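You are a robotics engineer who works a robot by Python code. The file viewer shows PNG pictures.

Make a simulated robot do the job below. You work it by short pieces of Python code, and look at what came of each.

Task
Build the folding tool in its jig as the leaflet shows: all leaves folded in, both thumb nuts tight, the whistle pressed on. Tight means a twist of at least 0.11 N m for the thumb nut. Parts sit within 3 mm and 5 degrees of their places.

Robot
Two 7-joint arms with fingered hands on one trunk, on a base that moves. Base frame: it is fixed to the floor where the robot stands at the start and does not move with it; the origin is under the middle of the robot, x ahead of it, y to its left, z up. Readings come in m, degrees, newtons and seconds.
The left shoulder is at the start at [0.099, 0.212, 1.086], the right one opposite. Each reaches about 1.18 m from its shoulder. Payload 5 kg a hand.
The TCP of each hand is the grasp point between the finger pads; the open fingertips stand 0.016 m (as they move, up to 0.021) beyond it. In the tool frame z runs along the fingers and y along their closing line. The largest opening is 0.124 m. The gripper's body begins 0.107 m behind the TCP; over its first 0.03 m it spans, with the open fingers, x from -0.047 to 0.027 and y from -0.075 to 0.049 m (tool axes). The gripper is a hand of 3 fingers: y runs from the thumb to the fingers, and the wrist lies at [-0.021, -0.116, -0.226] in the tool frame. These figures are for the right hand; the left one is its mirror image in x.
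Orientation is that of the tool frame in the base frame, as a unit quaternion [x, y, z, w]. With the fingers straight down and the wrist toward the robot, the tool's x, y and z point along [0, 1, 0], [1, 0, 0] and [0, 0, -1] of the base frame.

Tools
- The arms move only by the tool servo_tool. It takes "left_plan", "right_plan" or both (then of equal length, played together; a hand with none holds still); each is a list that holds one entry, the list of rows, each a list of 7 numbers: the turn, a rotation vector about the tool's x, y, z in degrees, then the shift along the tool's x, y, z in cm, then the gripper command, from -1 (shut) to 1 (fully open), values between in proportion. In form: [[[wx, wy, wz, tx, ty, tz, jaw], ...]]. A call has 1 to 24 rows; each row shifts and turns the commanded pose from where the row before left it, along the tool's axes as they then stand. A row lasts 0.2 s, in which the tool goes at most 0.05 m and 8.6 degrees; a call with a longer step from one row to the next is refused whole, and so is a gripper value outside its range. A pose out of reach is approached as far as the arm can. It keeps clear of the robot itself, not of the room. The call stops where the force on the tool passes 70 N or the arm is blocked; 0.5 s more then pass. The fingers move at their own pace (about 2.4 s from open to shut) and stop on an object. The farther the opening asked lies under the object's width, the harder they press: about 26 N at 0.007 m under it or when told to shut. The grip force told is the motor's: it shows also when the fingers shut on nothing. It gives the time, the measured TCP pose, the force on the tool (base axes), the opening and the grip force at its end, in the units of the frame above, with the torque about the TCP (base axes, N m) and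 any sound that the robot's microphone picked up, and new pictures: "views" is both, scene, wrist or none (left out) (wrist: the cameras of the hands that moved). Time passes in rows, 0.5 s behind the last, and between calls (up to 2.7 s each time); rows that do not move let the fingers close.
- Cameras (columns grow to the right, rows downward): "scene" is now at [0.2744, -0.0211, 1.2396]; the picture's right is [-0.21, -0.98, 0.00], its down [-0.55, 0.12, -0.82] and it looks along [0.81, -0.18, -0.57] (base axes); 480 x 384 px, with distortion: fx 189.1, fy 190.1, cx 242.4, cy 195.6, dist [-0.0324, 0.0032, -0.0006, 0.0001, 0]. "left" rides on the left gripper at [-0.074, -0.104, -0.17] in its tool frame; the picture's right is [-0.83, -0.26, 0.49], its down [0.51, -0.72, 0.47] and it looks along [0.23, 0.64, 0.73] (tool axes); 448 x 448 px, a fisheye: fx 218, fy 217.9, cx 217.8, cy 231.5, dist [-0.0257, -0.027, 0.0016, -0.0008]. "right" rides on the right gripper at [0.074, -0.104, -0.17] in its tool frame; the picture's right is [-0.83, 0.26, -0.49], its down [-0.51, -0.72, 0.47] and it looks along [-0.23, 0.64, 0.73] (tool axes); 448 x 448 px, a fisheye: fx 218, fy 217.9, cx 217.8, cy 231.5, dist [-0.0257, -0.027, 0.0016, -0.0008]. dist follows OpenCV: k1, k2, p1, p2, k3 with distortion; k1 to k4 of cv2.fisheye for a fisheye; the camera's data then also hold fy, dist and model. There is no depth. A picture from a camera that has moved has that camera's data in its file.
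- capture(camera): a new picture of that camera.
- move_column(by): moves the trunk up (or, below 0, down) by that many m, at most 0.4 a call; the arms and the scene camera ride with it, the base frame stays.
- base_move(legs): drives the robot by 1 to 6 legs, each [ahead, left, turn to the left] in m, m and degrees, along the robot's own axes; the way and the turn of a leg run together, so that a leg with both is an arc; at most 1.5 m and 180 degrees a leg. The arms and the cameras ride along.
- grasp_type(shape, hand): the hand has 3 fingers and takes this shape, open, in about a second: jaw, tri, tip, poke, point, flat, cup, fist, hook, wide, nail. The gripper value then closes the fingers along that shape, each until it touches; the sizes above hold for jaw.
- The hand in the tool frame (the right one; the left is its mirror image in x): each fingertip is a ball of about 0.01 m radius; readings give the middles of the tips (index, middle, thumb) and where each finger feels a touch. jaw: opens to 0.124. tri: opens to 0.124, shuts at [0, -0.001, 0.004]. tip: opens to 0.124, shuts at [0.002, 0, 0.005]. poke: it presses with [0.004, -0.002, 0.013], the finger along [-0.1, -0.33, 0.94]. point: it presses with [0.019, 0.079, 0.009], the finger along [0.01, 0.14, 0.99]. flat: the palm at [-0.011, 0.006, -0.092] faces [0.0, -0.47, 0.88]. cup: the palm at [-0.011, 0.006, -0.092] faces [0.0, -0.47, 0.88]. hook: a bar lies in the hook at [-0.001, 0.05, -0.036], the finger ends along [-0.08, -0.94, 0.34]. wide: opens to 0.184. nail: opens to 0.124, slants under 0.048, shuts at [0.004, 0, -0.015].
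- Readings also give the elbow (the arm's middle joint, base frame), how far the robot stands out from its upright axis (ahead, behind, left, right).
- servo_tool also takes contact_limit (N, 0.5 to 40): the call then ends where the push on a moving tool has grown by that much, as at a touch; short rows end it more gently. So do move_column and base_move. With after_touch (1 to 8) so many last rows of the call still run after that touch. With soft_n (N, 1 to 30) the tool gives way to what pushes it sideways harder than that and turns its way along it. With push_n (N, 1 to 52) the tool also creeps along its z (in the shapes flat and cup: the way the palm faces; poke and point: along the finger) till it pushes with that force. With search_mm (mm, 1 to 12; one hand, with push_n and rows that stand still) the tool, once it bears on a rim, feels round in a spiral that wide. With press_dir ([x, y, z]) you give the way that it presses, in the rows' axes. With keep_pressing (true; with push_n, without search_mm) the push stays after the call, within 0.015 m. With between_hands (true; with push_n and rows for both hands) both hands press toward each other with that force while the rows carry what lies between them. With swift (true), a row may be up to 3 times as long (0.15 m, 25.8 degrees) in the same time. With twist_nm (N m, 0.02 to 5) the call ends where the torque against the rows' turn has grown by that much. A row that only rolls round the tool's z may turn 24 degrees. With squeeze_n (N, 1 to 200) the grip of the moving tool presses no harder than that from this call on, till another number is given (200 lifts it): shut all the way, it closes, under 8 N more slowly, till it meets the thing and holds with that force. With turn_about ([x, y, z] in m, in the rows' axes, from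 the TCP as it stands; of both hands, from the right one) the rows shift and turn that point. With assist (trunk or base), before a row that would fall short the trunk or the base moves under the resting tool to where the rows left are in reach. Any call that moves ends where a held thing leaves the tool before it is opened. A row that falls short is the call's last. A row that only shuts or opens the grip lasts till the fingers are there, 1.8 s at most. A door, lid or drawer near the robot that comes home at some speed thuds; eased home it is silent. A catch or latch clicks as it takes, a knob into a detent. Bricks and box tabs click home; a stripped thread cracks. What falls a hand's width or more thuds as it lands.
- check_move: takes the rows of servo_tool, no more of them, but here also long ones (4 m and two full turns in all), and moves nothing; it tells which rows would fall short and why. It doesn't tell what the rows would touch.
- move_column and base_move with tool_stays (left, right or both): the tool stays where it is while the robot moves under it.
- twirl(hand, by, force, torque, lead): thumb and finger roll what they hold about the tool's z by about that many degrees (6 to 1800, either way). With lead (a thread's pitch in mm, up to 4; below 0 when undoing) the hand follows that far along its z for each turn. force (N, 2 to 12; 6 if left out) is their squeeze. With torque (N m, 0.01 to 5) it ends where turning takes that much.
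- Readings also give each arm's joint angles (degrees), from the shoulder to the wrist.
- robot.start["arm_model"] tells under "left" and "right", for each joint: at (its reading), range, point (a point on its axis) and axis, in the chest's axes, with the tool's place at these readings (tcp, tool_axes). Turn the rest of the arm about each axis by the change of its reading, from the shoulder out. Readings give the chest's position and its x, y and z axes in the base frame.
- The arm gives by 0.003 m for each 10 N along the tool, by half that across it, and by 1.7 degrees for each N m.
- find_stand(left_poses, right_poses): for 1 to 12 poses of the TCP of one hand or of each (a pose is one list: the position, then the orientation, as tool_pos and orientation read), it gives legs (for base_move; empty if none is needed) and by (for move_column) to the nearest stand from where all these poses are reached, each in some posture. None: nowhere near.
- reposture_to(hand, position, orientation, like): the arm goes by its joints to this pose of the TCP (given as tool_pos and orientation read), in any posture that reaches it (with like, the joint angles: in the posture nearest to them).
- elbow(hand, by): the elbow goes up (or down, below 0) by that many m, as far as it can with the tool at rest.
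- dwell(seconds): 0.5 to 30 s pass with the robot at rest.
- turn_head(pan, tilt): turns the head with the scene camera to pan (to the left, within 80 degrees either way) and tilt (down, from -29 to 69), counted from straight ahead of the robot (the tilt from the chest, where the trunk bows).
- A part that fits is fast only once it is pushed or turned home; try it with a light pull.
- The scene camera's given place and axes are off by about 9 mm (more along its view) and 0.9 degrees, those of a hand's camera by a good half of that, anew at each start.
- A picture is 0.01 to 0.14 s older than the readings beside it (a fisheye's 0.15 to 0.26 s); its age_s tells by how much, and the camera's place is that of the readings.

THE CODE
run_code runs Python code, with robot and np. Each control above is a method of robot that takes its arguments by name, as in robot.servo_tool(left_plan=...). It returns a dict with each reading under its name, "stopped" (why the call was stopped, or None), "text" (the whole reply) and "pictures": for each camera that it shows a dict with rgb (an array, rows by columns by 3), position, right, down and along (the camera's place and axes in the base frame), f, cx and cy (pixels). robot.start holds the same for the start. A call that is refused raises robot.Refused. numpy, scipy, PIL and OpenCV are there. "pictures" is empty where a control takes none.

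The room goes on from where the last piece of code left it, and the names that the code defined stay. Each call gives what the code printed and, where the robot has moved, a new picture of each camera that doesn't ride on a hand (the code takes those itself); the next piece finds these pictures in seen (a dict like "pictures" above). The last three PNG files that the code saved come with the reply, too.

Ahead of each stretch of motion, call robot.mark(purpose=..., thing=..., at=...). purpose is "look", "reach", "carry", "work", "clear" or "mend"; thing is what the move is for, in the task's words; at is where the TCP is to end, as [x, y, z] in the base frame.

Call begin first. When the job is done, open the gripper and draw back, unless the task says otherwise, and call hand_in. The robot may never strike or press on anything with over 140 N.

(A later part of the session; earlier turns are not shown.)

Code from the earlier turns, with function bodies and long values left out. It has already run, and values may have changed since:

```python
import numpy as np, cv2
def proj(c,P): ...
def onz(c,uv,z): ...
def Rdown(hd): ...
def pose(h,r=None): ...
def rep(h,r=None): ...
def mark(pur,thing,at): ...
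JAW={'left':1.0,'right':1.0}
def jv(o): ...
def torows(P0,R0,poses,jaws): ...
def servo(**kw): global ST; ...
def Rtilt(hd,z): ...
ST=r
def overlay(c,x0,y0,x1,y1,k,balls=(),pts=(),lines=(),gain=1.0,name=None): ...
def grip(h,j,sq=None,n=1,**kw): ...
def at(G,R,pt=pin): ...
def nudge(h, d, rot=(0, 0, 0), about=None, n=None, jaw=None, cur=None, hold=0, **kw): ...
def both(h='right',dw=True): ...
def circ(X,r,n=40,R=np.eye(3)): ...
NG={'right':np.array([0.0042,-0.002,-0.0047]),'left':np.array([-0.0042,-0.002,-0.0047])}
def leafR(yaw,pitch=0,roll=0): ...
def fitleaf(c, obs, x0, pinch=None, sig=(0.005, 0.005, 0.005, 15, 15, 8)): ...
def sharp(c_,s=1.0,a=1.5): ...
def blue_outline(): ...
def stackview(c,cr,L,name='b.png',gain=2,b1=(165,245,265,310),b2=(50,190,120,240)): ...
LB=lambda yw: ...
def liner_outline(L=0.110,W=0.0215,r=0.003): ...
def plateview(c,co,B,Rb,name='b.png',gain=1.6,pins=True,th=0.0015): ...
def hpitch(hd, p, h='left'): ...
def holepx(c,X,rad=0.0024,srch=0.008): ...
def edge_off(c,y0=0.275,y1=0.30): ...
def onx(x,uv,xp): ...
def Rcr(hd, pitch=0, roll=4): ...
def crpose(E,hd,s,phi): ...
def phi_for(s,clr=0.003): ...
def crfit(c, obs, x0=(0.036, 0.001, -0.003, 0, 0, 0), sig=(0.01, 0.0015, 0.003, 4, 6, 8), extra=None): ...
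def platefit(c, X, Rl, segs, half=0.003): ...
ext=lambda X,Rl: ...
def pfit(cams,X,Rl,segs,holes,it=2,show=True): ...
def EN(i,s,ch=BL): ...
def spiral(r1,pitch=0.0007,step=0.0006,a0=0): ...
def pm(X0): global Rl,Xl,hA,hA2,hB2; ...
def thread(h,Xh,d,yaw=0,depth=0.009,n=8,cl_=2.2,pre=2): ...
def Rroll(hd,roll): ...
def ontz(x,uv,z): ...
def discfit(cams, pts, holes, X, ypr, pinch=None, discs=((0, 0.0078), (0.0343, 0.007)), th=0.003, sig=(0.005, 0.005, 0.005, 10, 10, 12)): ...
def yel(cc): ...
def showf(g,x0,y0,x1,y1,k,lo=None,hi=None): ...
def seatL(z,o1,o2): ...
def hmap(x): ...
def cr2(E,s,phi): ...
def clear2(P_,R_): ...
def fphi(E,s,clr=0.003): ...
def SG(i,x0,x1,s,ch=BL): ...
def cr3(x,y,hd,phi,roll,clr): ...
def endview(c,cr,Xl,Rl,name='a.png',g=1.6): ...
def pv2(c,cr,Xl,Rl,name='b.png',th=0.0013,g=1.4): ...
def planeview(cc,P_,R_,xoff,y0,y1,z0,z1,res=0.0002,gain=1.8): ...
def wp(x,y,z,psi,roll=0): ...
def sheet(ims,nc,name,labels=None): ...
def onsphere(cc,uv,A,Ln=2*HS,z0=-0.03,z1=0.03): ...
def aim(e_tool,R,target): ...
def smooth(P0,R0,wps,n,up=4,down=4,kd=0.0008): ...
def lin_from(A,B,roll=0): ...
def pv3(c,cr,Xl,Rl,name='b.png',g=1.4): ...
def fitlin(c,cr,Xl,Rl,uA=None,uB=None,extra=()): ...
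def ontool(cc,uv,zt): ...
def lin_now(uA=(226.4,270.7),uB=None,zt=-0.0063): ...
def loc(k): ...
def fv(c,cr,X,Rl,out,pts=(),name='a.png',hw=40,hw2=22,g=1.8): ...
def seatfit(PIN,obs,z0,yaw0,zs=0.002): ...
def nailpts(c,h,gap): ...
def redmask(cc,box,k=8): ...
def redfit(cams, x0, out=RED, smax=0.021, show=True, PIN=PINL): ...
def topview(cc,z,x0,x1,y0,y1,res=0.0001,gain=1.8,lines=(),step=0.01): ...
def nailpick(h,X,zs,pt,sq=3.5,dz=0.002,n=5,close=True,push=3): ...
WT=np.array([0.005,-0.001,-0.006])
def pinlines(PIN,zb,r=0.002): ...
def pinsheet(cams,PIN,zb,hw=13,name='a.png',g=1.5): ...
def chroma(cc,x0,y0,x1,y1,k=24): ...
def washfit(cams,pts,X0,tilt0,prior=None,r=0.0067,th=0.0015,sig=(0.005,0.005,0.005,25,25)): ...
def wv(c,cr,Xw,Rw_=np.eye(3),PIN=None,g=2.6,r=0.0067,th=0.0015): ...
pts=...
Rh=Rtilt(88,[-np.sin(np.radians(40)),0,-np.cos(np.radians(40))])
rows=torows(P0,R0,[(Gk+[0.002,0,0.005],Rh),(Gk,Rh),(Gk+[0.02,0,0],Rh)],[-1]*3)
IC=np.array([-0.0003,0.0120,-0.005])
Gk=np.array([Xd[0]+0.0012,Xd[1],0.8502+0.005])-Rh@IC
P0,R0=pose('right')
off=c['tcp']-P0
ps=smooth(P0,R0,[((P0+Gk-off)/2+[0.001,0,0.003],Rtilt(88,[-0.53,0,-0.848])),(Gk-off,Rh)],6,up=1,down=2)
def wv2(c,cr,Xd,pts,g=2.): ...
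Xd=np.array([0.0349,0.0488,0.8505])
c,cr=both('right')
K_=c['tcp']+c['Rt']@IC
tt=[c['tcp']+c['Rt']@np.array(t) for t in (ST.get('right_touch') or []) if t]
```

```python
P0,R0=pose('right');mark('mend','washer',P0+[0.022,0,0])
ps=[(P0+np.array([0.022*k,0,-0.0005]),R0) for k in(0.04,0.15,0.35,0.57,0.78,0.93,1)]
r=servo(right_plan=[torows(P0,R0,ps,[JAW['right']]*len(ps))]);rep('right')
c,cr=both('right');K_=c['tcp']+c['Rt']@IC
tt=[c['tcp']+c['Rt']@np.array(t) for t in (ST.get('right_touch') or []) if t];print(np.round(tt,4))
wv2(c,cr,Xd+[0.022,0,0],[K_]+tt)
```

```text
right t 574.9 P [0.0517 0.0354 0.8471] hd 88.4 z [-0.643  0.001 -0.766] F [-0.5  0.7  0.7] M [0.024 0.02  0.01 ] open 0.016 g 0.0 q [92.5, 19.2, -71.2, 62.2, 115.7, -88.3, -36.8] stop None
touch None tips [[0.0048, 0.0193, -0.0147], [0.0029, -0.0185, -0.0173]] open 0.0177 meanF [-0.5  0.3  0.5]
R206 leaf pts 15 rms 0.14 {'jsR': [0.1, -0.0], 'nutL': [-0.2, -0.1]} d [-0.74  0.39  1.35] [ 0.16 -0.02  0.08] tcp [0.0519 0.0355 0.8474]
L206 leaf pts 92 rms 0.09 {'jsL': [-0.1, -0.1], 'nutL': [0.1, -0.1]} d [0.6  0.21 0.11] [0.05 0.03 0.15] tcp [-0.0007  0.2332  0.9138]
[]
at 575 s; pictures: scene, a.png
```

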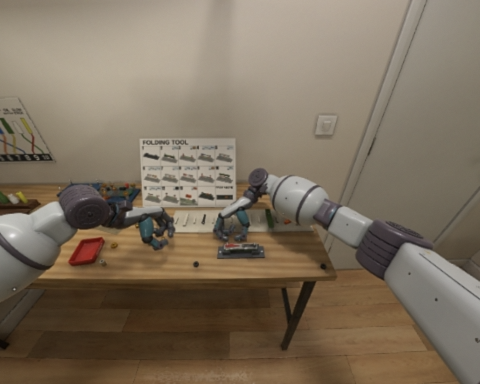

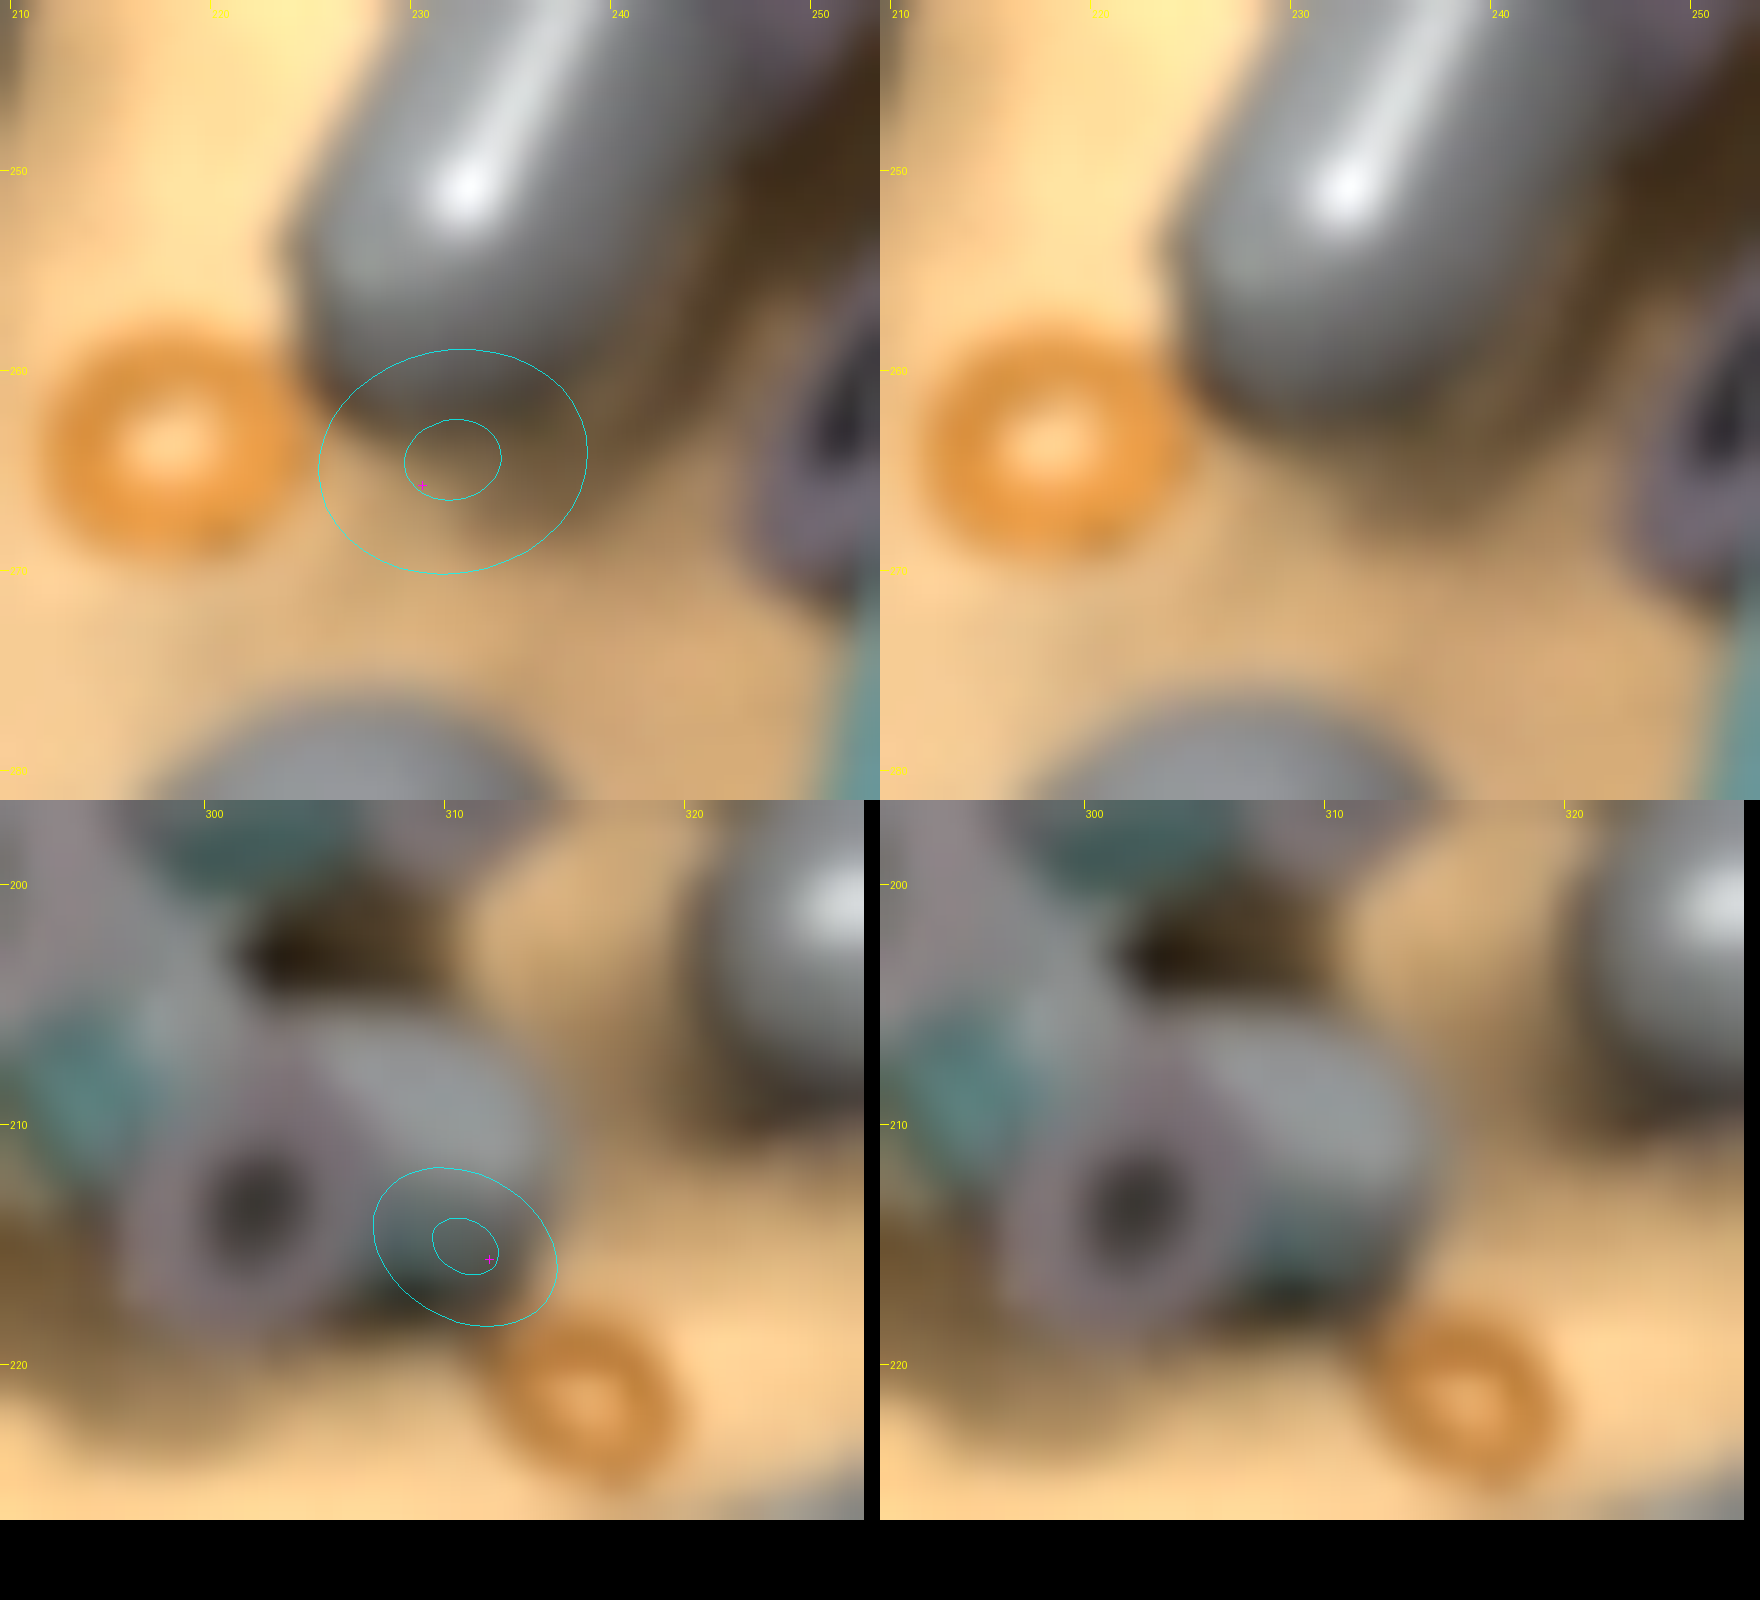

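```python
Xa=onz(c,(218.2,263.6),0.8505);Xb=onz(cr,(315.9,221.6),0.8505);print(Xa,Xb);Xd=(Xa+Xb)/2
Rg=Rdown(90);P0,R0=pose('right');off=c['tcp']-P0;G=np.r_[Xd[:2],0.8497+0.007]-Rg@NG['right']-off;mark('mend','washer',G)
ps=smooth(P0,R0,[(P0+[0,0.002,0.008],Rtilt(88.5,[-0.55,0,-0.835])),(G+[0.002,-0.002,0.005],Rtilt(89.5,[-0.15,0,-0.99])),(G,Rg)],9,up=2,down=2,kd=0.001)
rows=torows(P0,R0,ps,[JAW['right']]*len(ps));print(np.linalg.norm(np.array(rows)[:,:3],axis=1).max())
r=servo(right_plan=[rows]);rep('right')
c,cr=both('right');Np=c['tcp']+c['Rt']@NG['right'];print((Np-Xd)*1000)
wv2(c,cr,Xd,[Np])
```

```text
[0.0425 0.0486 0.8505] [0.0432 0.0479 0.8505]
6.557748113972133
right t 577.5 P [0.0485 0.0513 0.8519] hd 90.2 z [-0.002 -0.002 -1.   ] F [-0.8  0.6 -0.1] M [-0.035  0.008 -0.02 ] open 0.0177 g 0.0 q [92.5, 31.0, -74.1, 94.4, 89.0, -62.5, -34.8] stop None
touch None tips [[0.0048, 0.0193, -0.0147], [0.0029, -0.0185, -0.0173]] open 0.0177 meanF [-0.  -0.3 -0.3]
R207 leaf pts 10 rms 0.22 {'jsR': [0.1, -0.1], 'nutL': [-0.1, -0.0]} d [ 0.8   1.12 -0.23] [-0.    0.02  0.02] tcp [0.0486 0.0511 0.8513]
L207 leaf pts 92 rms 0.09 {'jsL': [-0.2, -0.2], 'nutL': [0.1, -0.1]} d [0.76 0.17 0.03] [0.05 0.05 0.16] tcp [-0.0006  0.2332  0.9137]
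[1.6144 0.8776 5.5373]
at 578 s; pictures: scene, a.png
```

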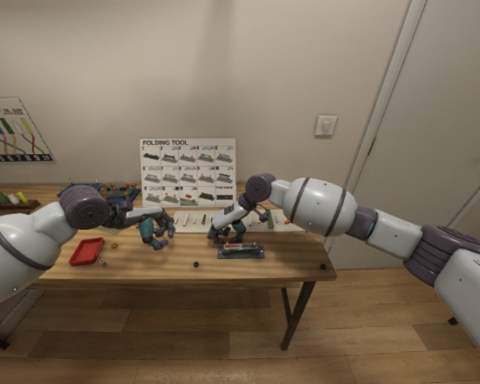

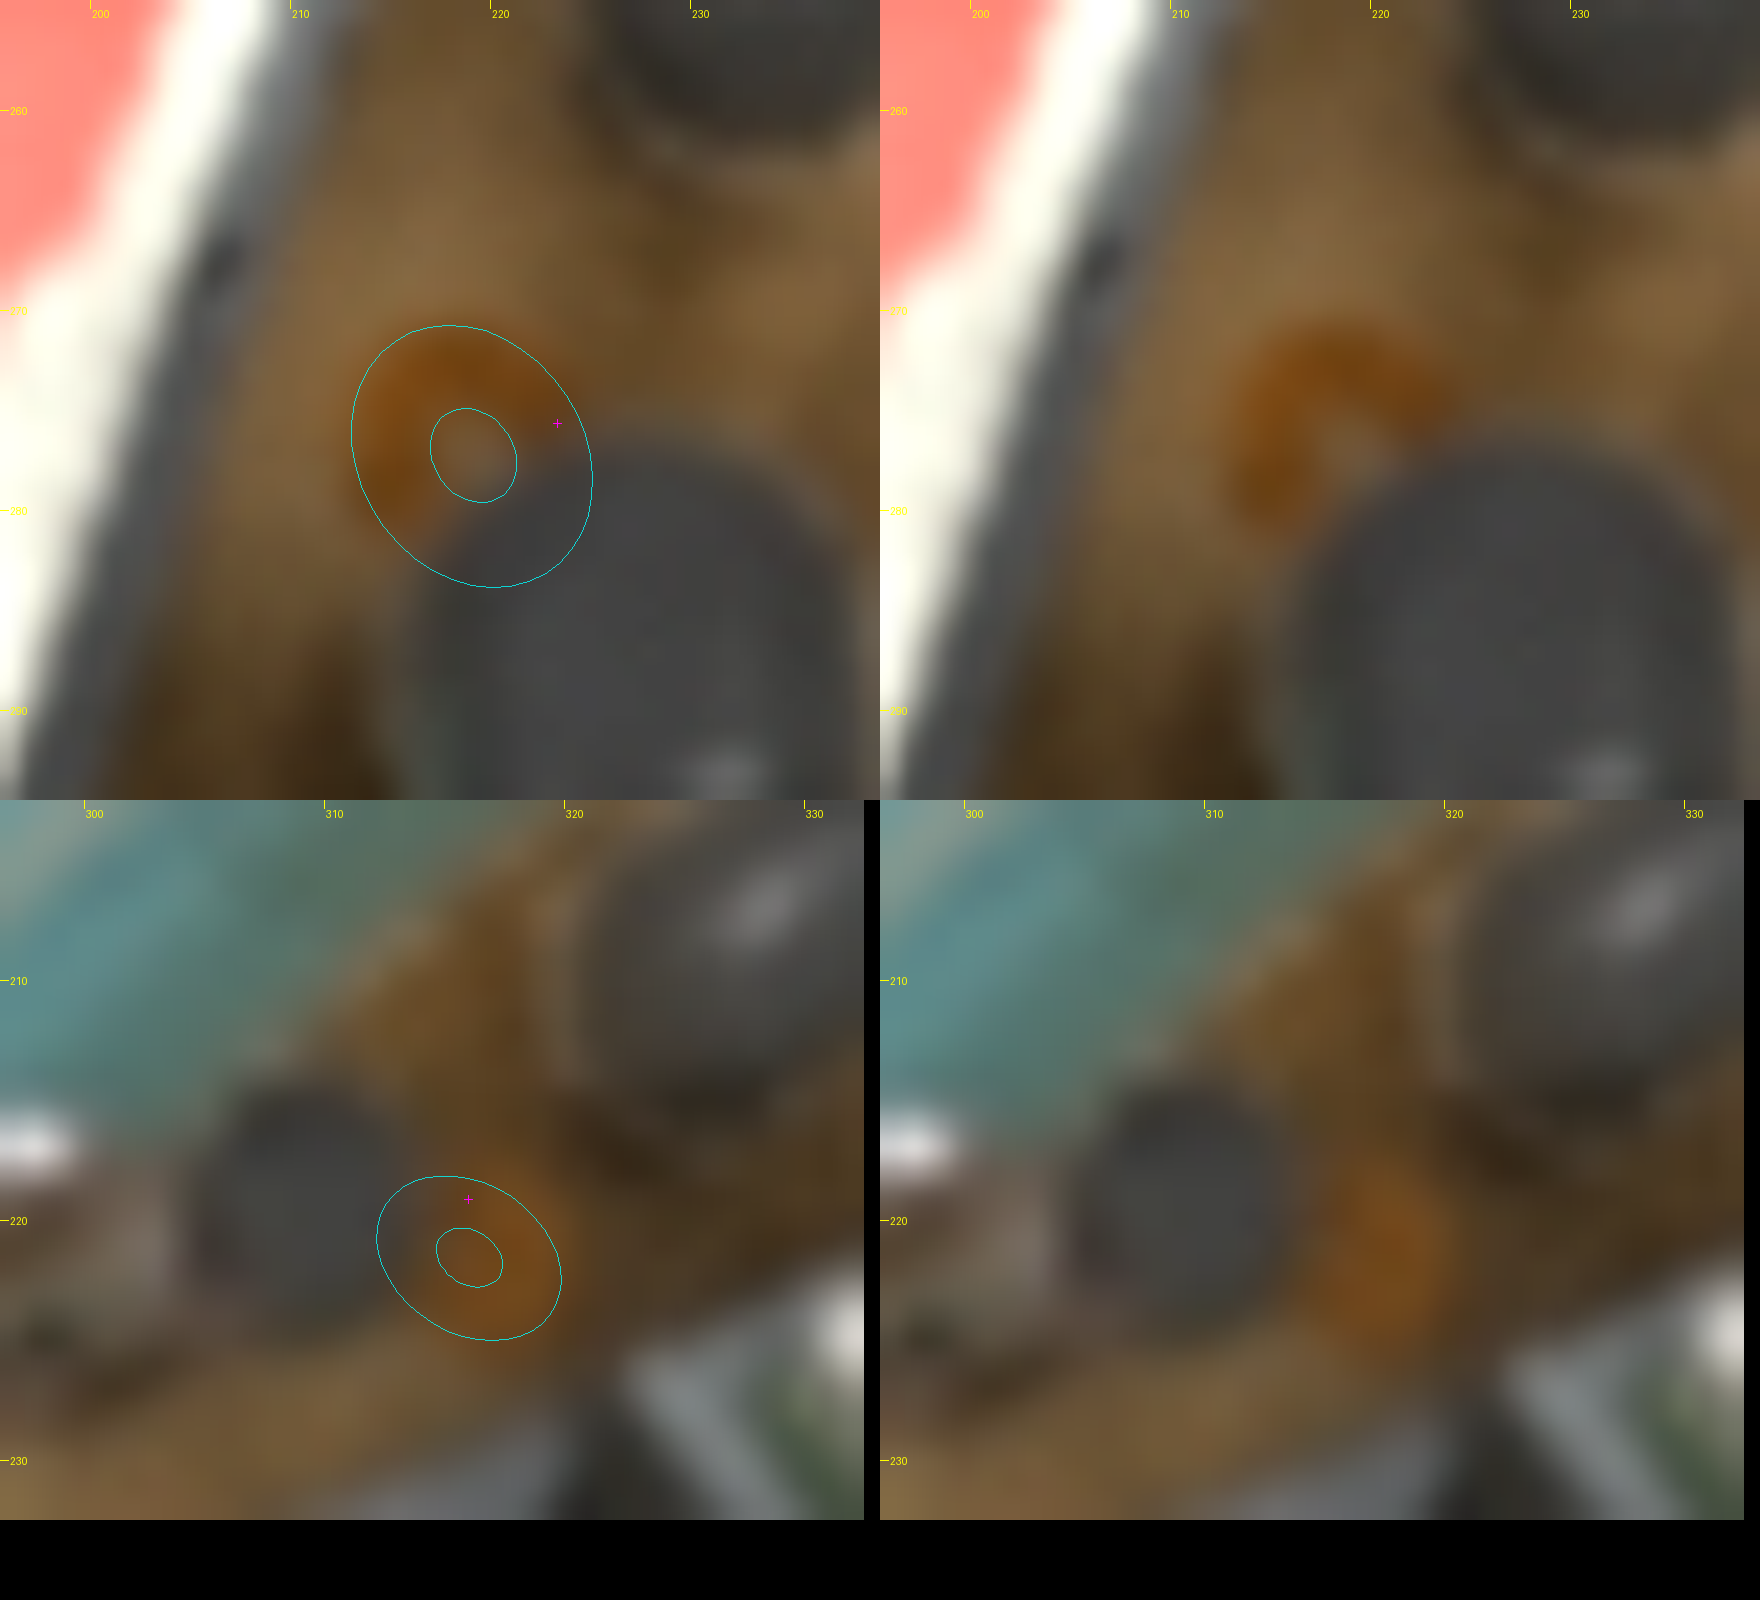

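```python
def nailpick(h,X,zs,pt,sq=3.0,dz=0.001,push=3,npush=5,n=5):
    P0,R0=pose(h);N=c['tcp']+c['Rt']@pt;d=np.r_[X[0]-N[0],X[1]-N[1],zs+dz-N[2]];print('d',d*1000)
    ks=np.array([0.15,0.4,0.65,0.87,1.0]) if n==5 else np.array([0.3,0.7,1.0])
    ps=[(P0+d*[min(1,2*k),min(1,2*k),k],R0) for k in ks]
    r=servo(**{h+'_plan':[torows(P0,R0,ps,[JAW[h]]*len(ps))]},contact_limit=3);rep(h)
    j=JAW[h];JAW[h]=-1
    r=servo(**{h+'_plan':[[[0,0,0,0,0,0,j]]*npush+[[0,0,0,0,0,0,-1.]]]},push_n=push,squeeze_n=sq);rep(h);print(r[h+'_fingertips'],r.get(h+'_touch'))
mark('mend','washer',np.r_[Xd[:2],0.8497]-Rg@NG['right'])
nailpick('right',Xd,0.8497,NG['right'],n=3)
c,cr=both('right',dw=False);Xw=c['tcp']+c['Rt']@WT;print(Xw,Xd)
wv(c,cr,Xw,g=3.)
```

```text
d [-1.6144 -0.8776 -5.3373]
right t 579.1 P [0.0463 0.051  0.8465] hd 90.2 z [-0.004 -0.003 -1.   ] F [ 0.9 -0.1  0.3] M [-0.007  0.019  0.01 ] open 0.0177 g 0.2 q [92.1, 31.1, -74.1, 94.4, 88.8, -62.3, -35.0] stop None
right t 581.4 P [0.0473 0.0497 0.8436] hd 90.2 z [-0.004 -0.001 -1.   ] F [-0.2  0.2  3. ] M [ 0.026 -0.011 -0.01 ] open 0.0008 g 2.5 q [91.9, 31.1, -74.1, 94.3, 88.8, -62.2, -35.2] stop None
[[0.0058, 0.0116, -0.0147], [-0.0133, -0.0047, -0.0572], [0.0031, -0.009, -0.0168]] [[0.0081, 0.0059, -0.0073], None, [0.0033, -0.007, -0.0074]]
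touch [[0.0081, 0.0059, -0.0073], None, [0.0033, -0.007, -0.0074]] tips [[0.0058, 0.0116, -0.0147], [0.0031, -0.009, -0.0168]] open 0.0008 meanF [0.1 0.6 2.8]
R208 leaf pts 10 rms 0.11 {'jsR': [-0.0, 0.0], 'nutL': [0.1, -0.0]} d [-0.73  0.79  0.49] [-0.02 -0.04  0.03] tcp [0.047  0.0499 0.8445]
L208 leaf pts 92 rms 0.09 {'jsL': [-0.3, -0.2], 'nutL': [0.1, -0.0]} d [ 0.59  0.43 -0.01] [0.05 0.03 0.15] tcp [-0.0009  0.2331  0.9139]
[0.042  0.0489 0.8505] [0.0428 0.0483 0.8505]
at 581 s; pictures: scene, a.png
```

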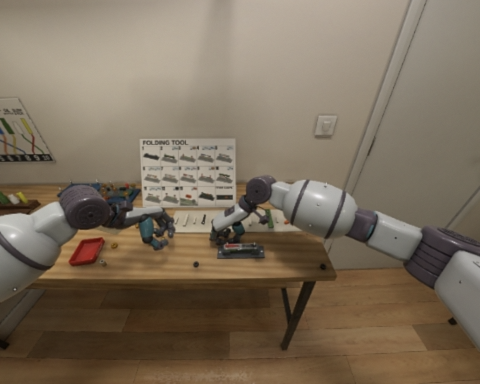

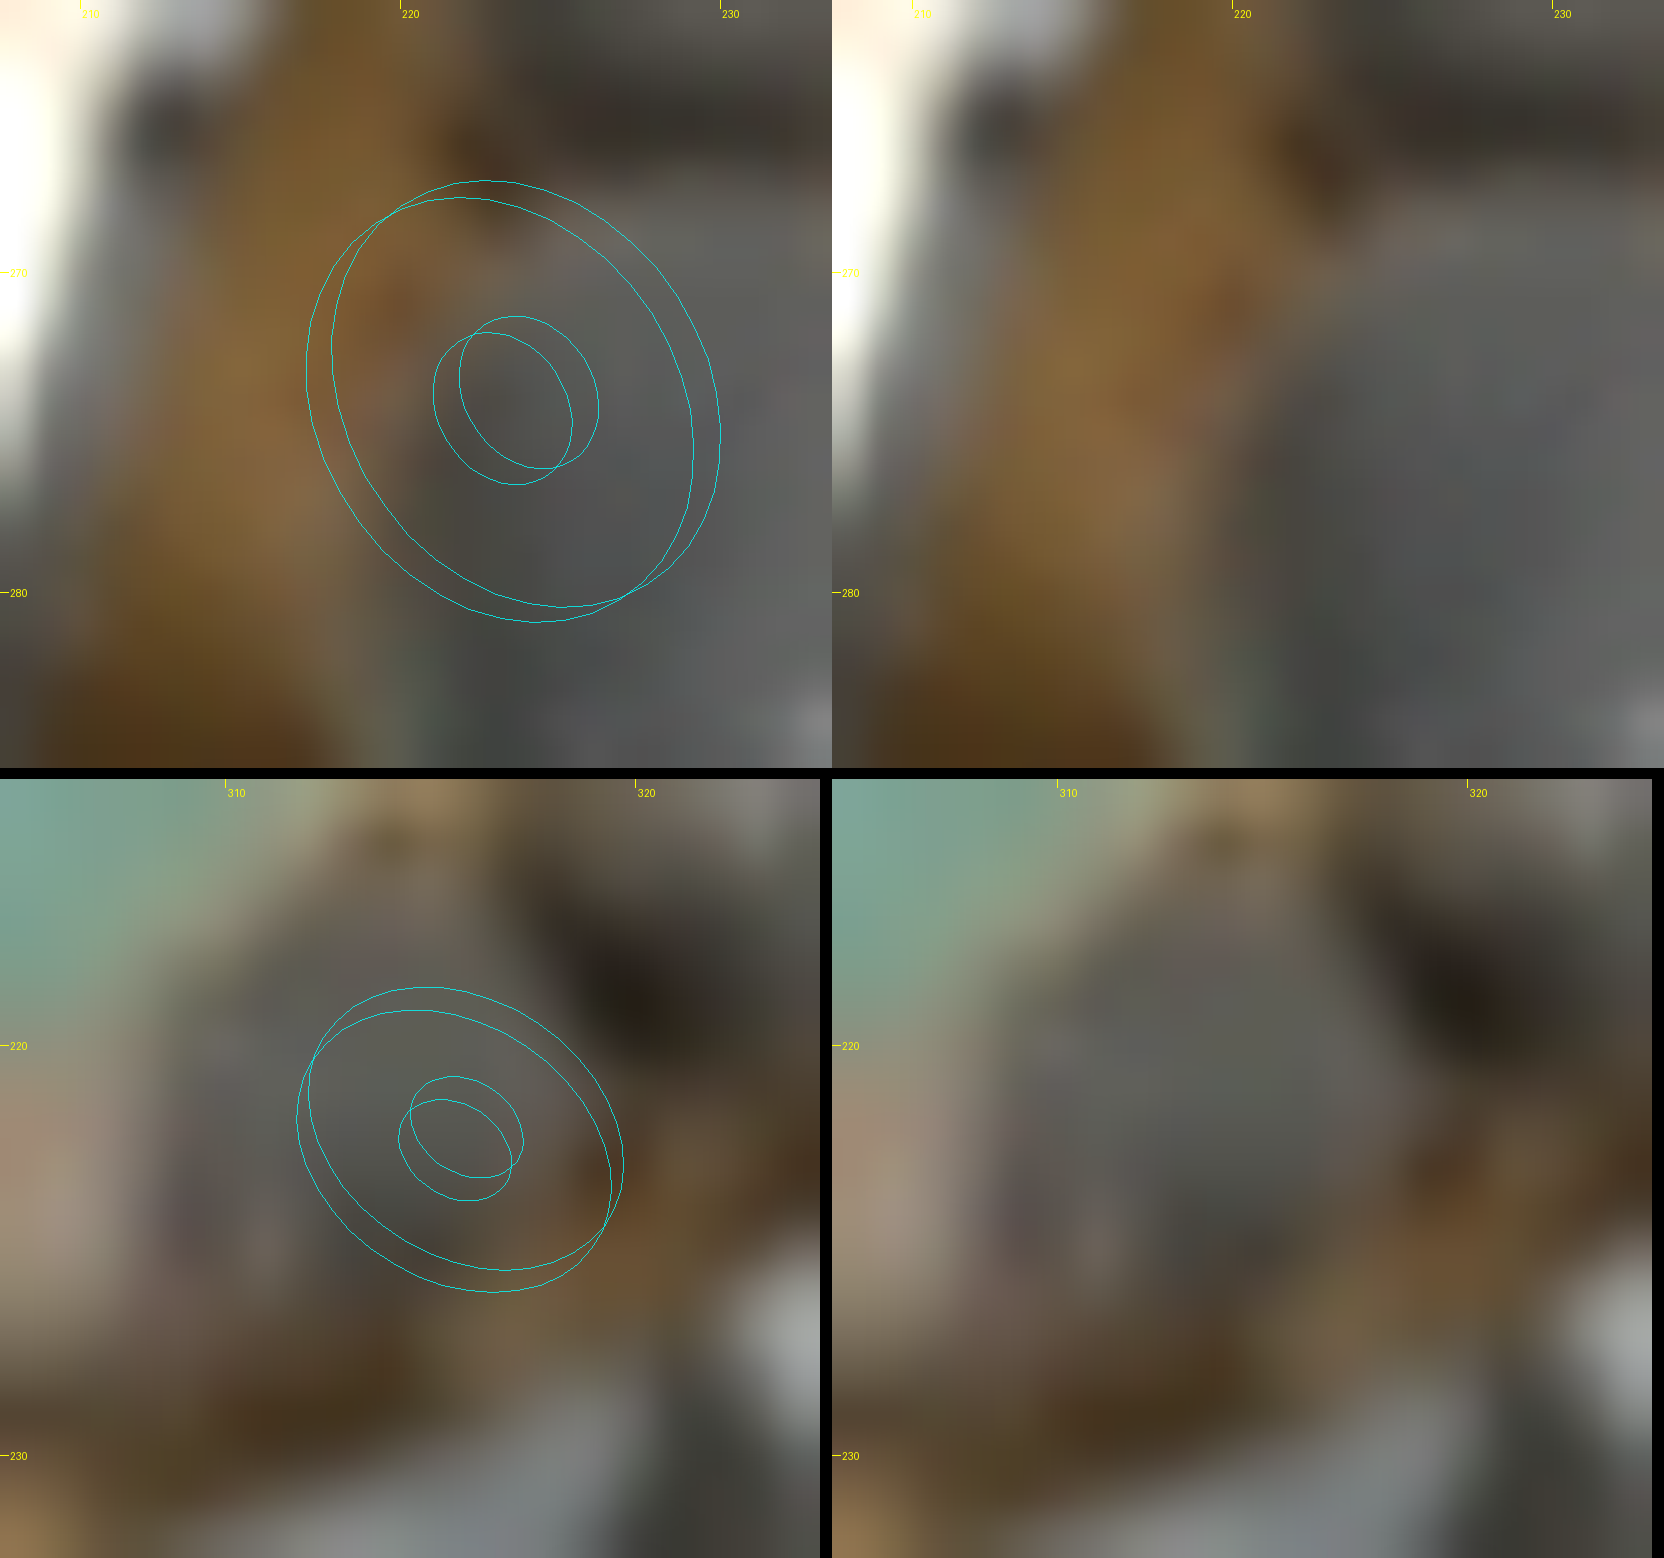

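```python
P0,R0=pose('right');N=P0+R0@NG['right'];Rg=Rroll(90,3);j=jv(0.0165);JAW['right']=j
mark('mend','washer',P0)
ps=[(P0+[0,0,0.002],R0),(P0+[0,0,0.004],R0)]+[at(N+[0,0,0.004],Rg,NG['right'])]*2
r=servo(right_plan=[torows(P0,R0,ps,[-1,j,j,j])]);rep('right')
c,cr=both('right');Np=c['tcp']+c['Rt']@NG['right'];print((Np-Xd)*1000)
wv2(c,cr,Xd,[Np],g=2.6)
```

```text
right t 582.7 P [0.0459 0.0497 0.8487] hd 90.2 z [-0.002  0.055 -0.999] F [0.2 0.4 0.1] M [-0.048 -0.041 -0.01 ] open 0.0158 g 0.0 q [90.4, 32.0, -72.5, 94.8, 90.4, -60.6, -37.2] stop None
touch None tips [[0.0052, 0.0184, -0.015], [0.0027, -0.0185, -0.0163]] open 0.0158 meanF [-0.  -0.3 -0.1]
R209 leaf pts 8 rms 0.1 {'jsR': [0.0, -0.1], 'nutL': [-0.0, 0.0]} d [-0.53  0.96 -0.38] [ 0.02 -0.04 -0.09] tcp [0.0463 0.0499 0.8475]
L209 leaf pts 92 rms 0.09 {'jsL': [-0.3, -0.1], 'nutL': [0.1, -0.1]} d [ 0.7  -0.05  0.04] [0.06 0.02 0.15] tcp [-0.0007  0.233   0.9138]
[-0.77   -0.6391  1.6473]
at 583 s; pictures: scene, a.png
```

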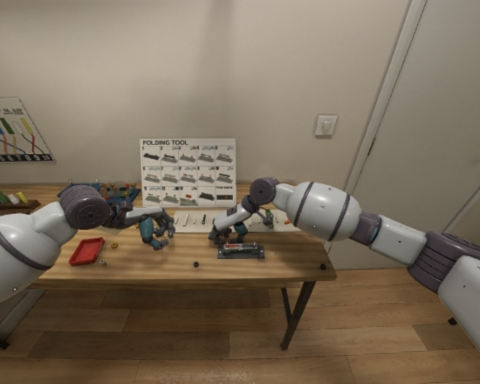

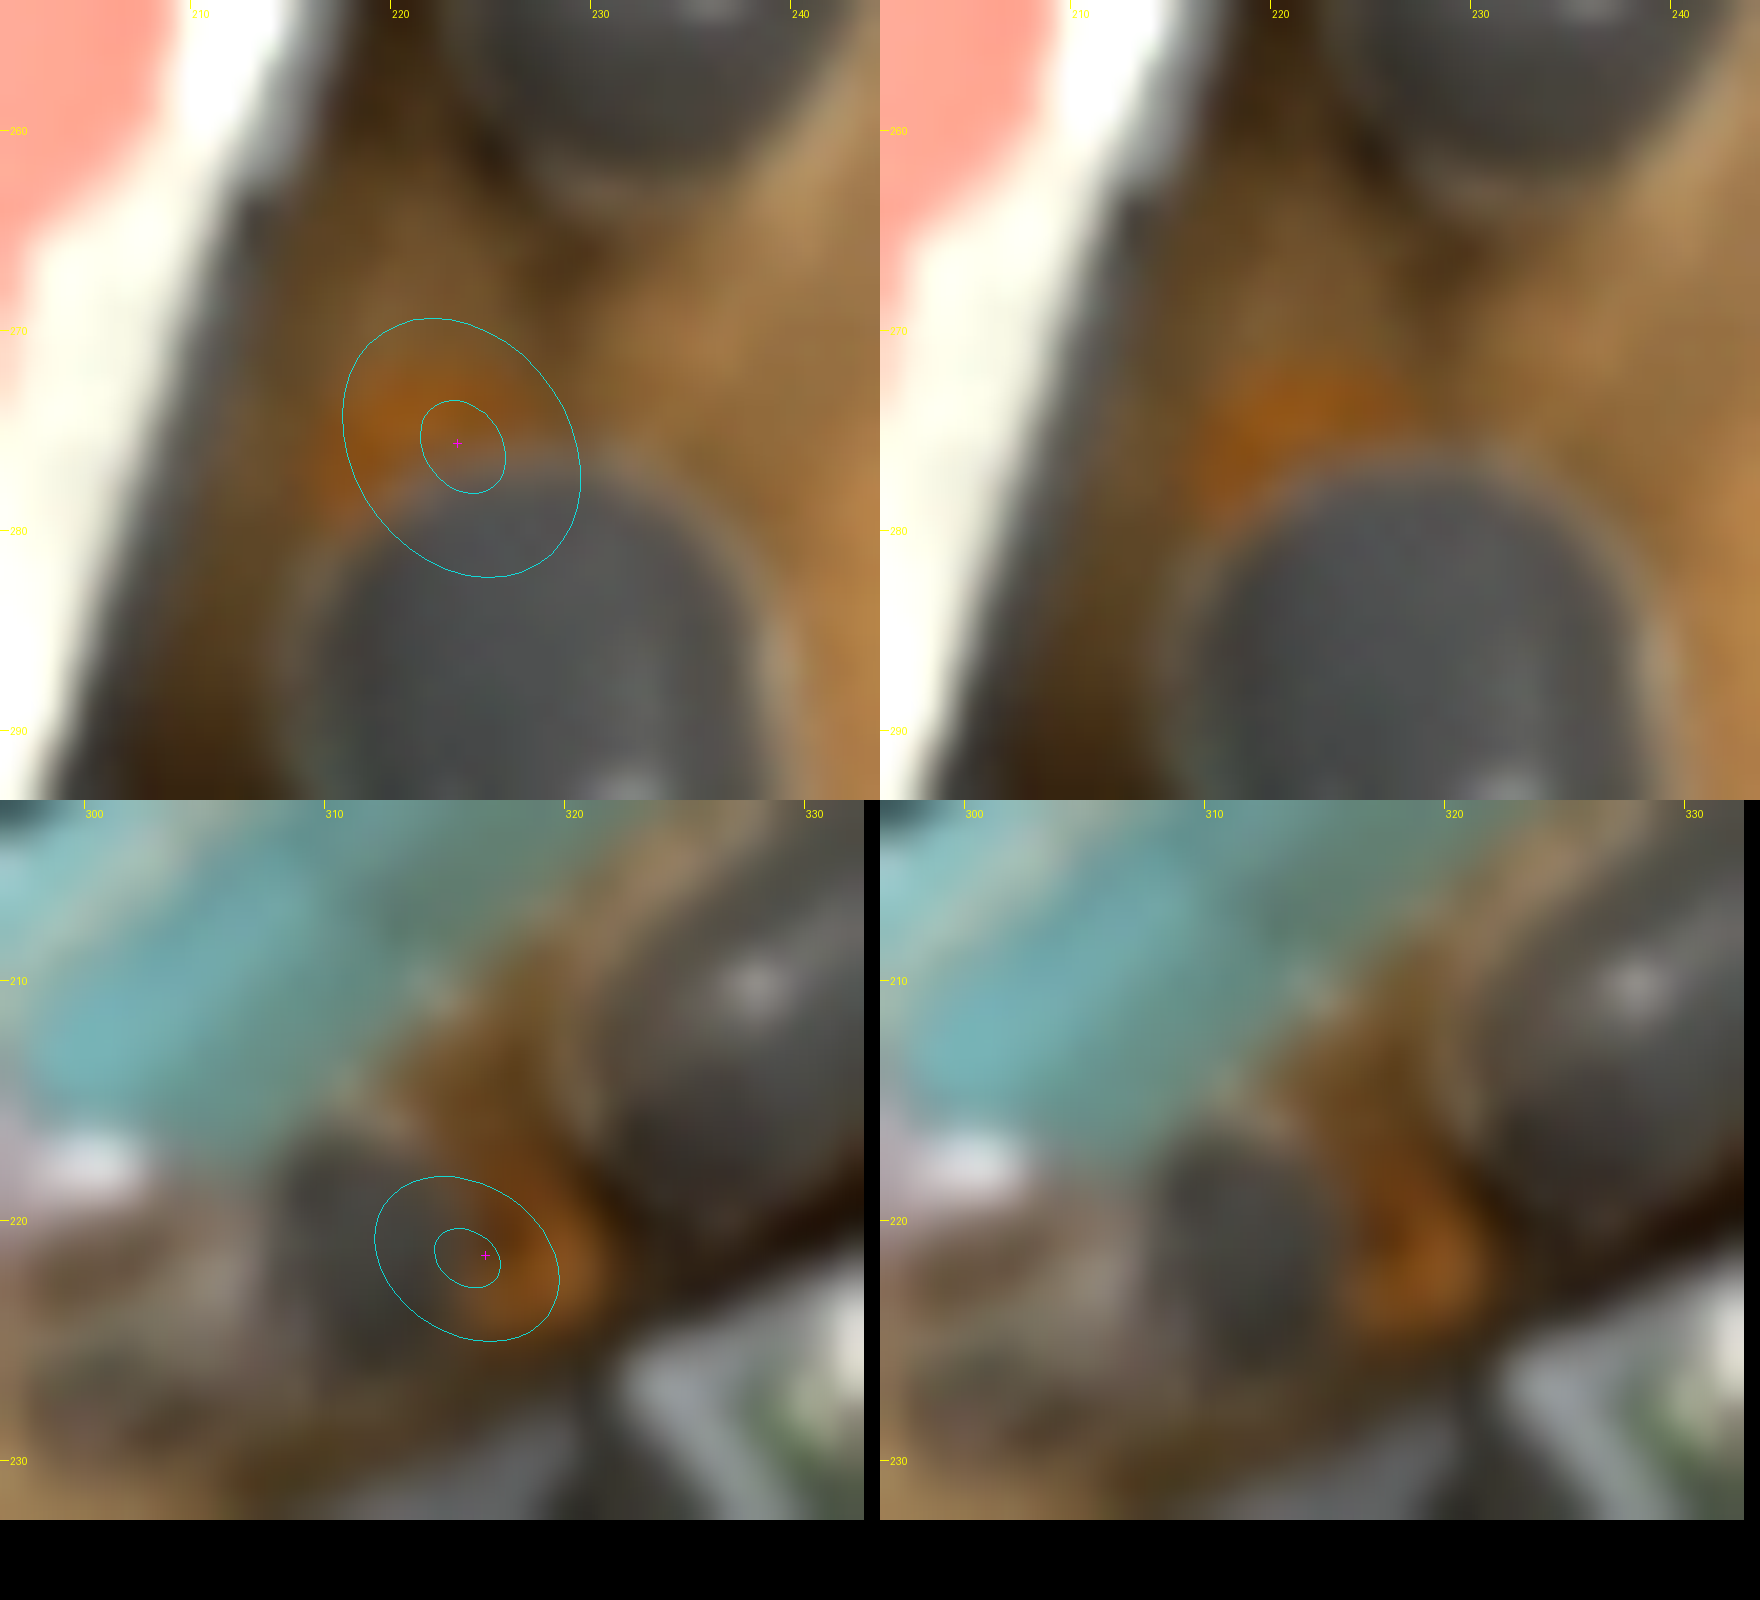

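```python
Xd=np.array([0.0428,0.0458,0.8505]);d=np.r_[(Xd-Np)[:2],0];print(d*1000);P0,R0=pose('right');mark('mend','washer',P0+d-[0,0,0.003])
ps=[(P0+d*0.6,R0),(P0+d-[0,0,0.0008],R0)]+[(P0+d-[0,0,0.0016],R0)]*6
r=servo(right_plan=[torows(P0,R0,ps,[JAW['right']]*len(ps))],push_n=3.5);rep('right')
c,cr=both('right',dw=False);Np=c['tcp']+c['Rt']@NG['right'];print((Np-Xd)*1000)
wv2(c,cr,Xd,[Np],g=2.6)
```

```text
[ 0.735  -1.8296  0.    ]
right t 585.3 P [0.0472 0.0482 0.8449] hd 90.2 z [-0.004  0.05  -0.999] F [ 0.3 -0.2  3.9] M [-0.072 -0.007  0.01 ] open 0.0162 g 0.0 q [90.3, 32.1, -72.4, 94.5, 90.4, -60.7, -37.5] stop None
touch [None, None, [0.0031, -0.0191, -0.0057]] tips [[0.0052, 0.0184, -0.015], [0.0027, -0.0185, -0.0163]] open 0.0162 meanF [-0.6 -0.4  3.9]
R210 leaf pts 8 rms 0.17 {'jsR': [0.0, -0.1], 'nutL': [-0.1, -0.0]} d [-0.25  0.2  -0.37] [ 0.    0.01 -0.06] tcp [0.0471 0.0481 0.8447]
L210 leaf pts 91 rms 0.09 {'jsL': [-0.3, -0.2], 'nutL': [0.1, -0.0]} d [ 0.69  0.18 -0.01] [0.06 0.04 0.15] tcp [-0.0009  0.2332  0.9139]
[ 0.1137  0.0684 -1.1885]
at 585 s; pictures: scene, a.png
```

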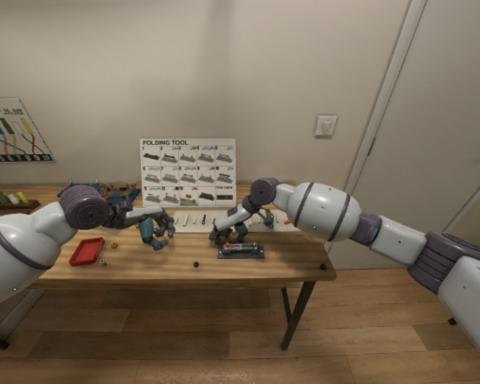

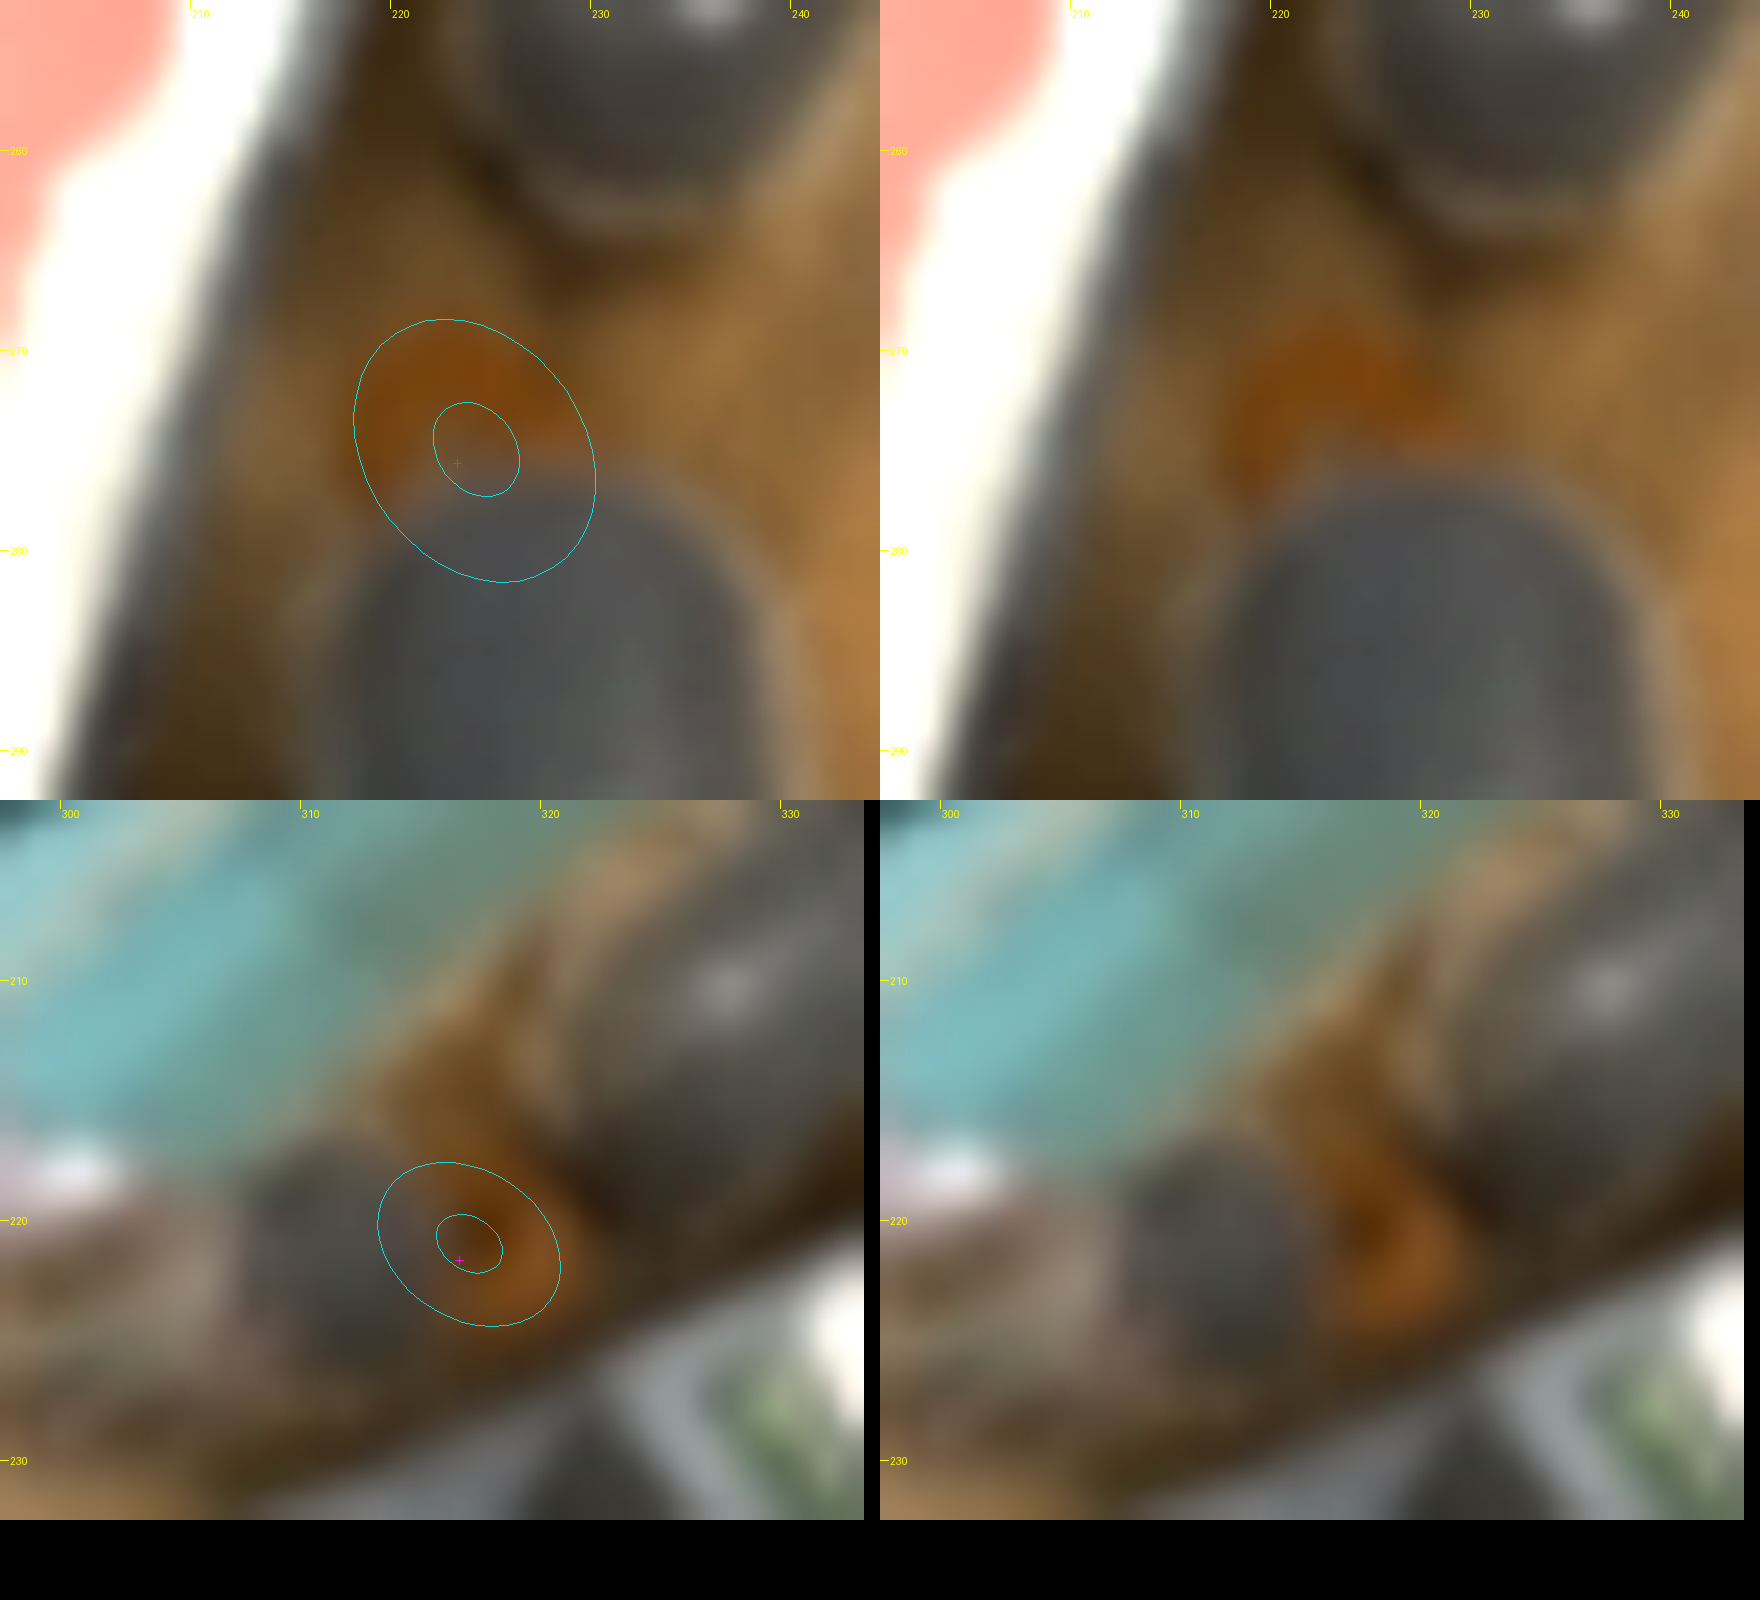

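```python
grip('right',-1,3.2,push_n=3.5)
c,cr=both('right',dw=False);Xw=c['tcp']+c['Rt']@WT;print(Xw,Xd)
wv(c,cr,Xw,g=3.)
```

```text
right t 586.4 P [0.0473 0.0484 0.8444] hd 90.3 z [-0.004  0.052 -0.999] F [-0.2  0.3  1.2] M [0.028 0.011 0.03 ] open 0.0065 g 3.6 q [90.2, 32.0, -72.4, 94.5, 90.5, -60.6, -37.5] stop None
   tips [[0.0061, 0.0125, -0.0139], [-0.0121, -0.0051, -0.0598], [0.0028, -0.0147, -0.0185]] ['right_touch: [[0.0067, 0.0059, -0.005], -, [0.0046, -0.0089, -0.0061]]']
touch [[0.0067, 0.0059, -0.005], None, [0.0046, -0.0089, -0.0061]] tips [[0.0061, 0.0125, -0.0139], [0.0028, -0.0147, -0.0185]] open 0.0065 meanF None
R211 leaf pts 7 rms 0.12 {'jsR': [0.0, -0.0], 'nutL': [0.0, -0.1]} d [0.37 0.63 1.21] [ 0.08  0.   -0.08] tcp [0.0473 0.0487 0.846 ]
L211 leaf pts 92 rms 0.09 {'jsL': [-0.2, -0.2], 'nutL': [0.1, -0.0]} d [0.43 0.31 0.22] [0.05 0.03 0.16] tcp [-0.001   0.2333  0.9139]
[0.0423 0.0474 0.852 ] [0.0428 0.0458 0.8505]
at 586 s; pictures: scene, a.png
```

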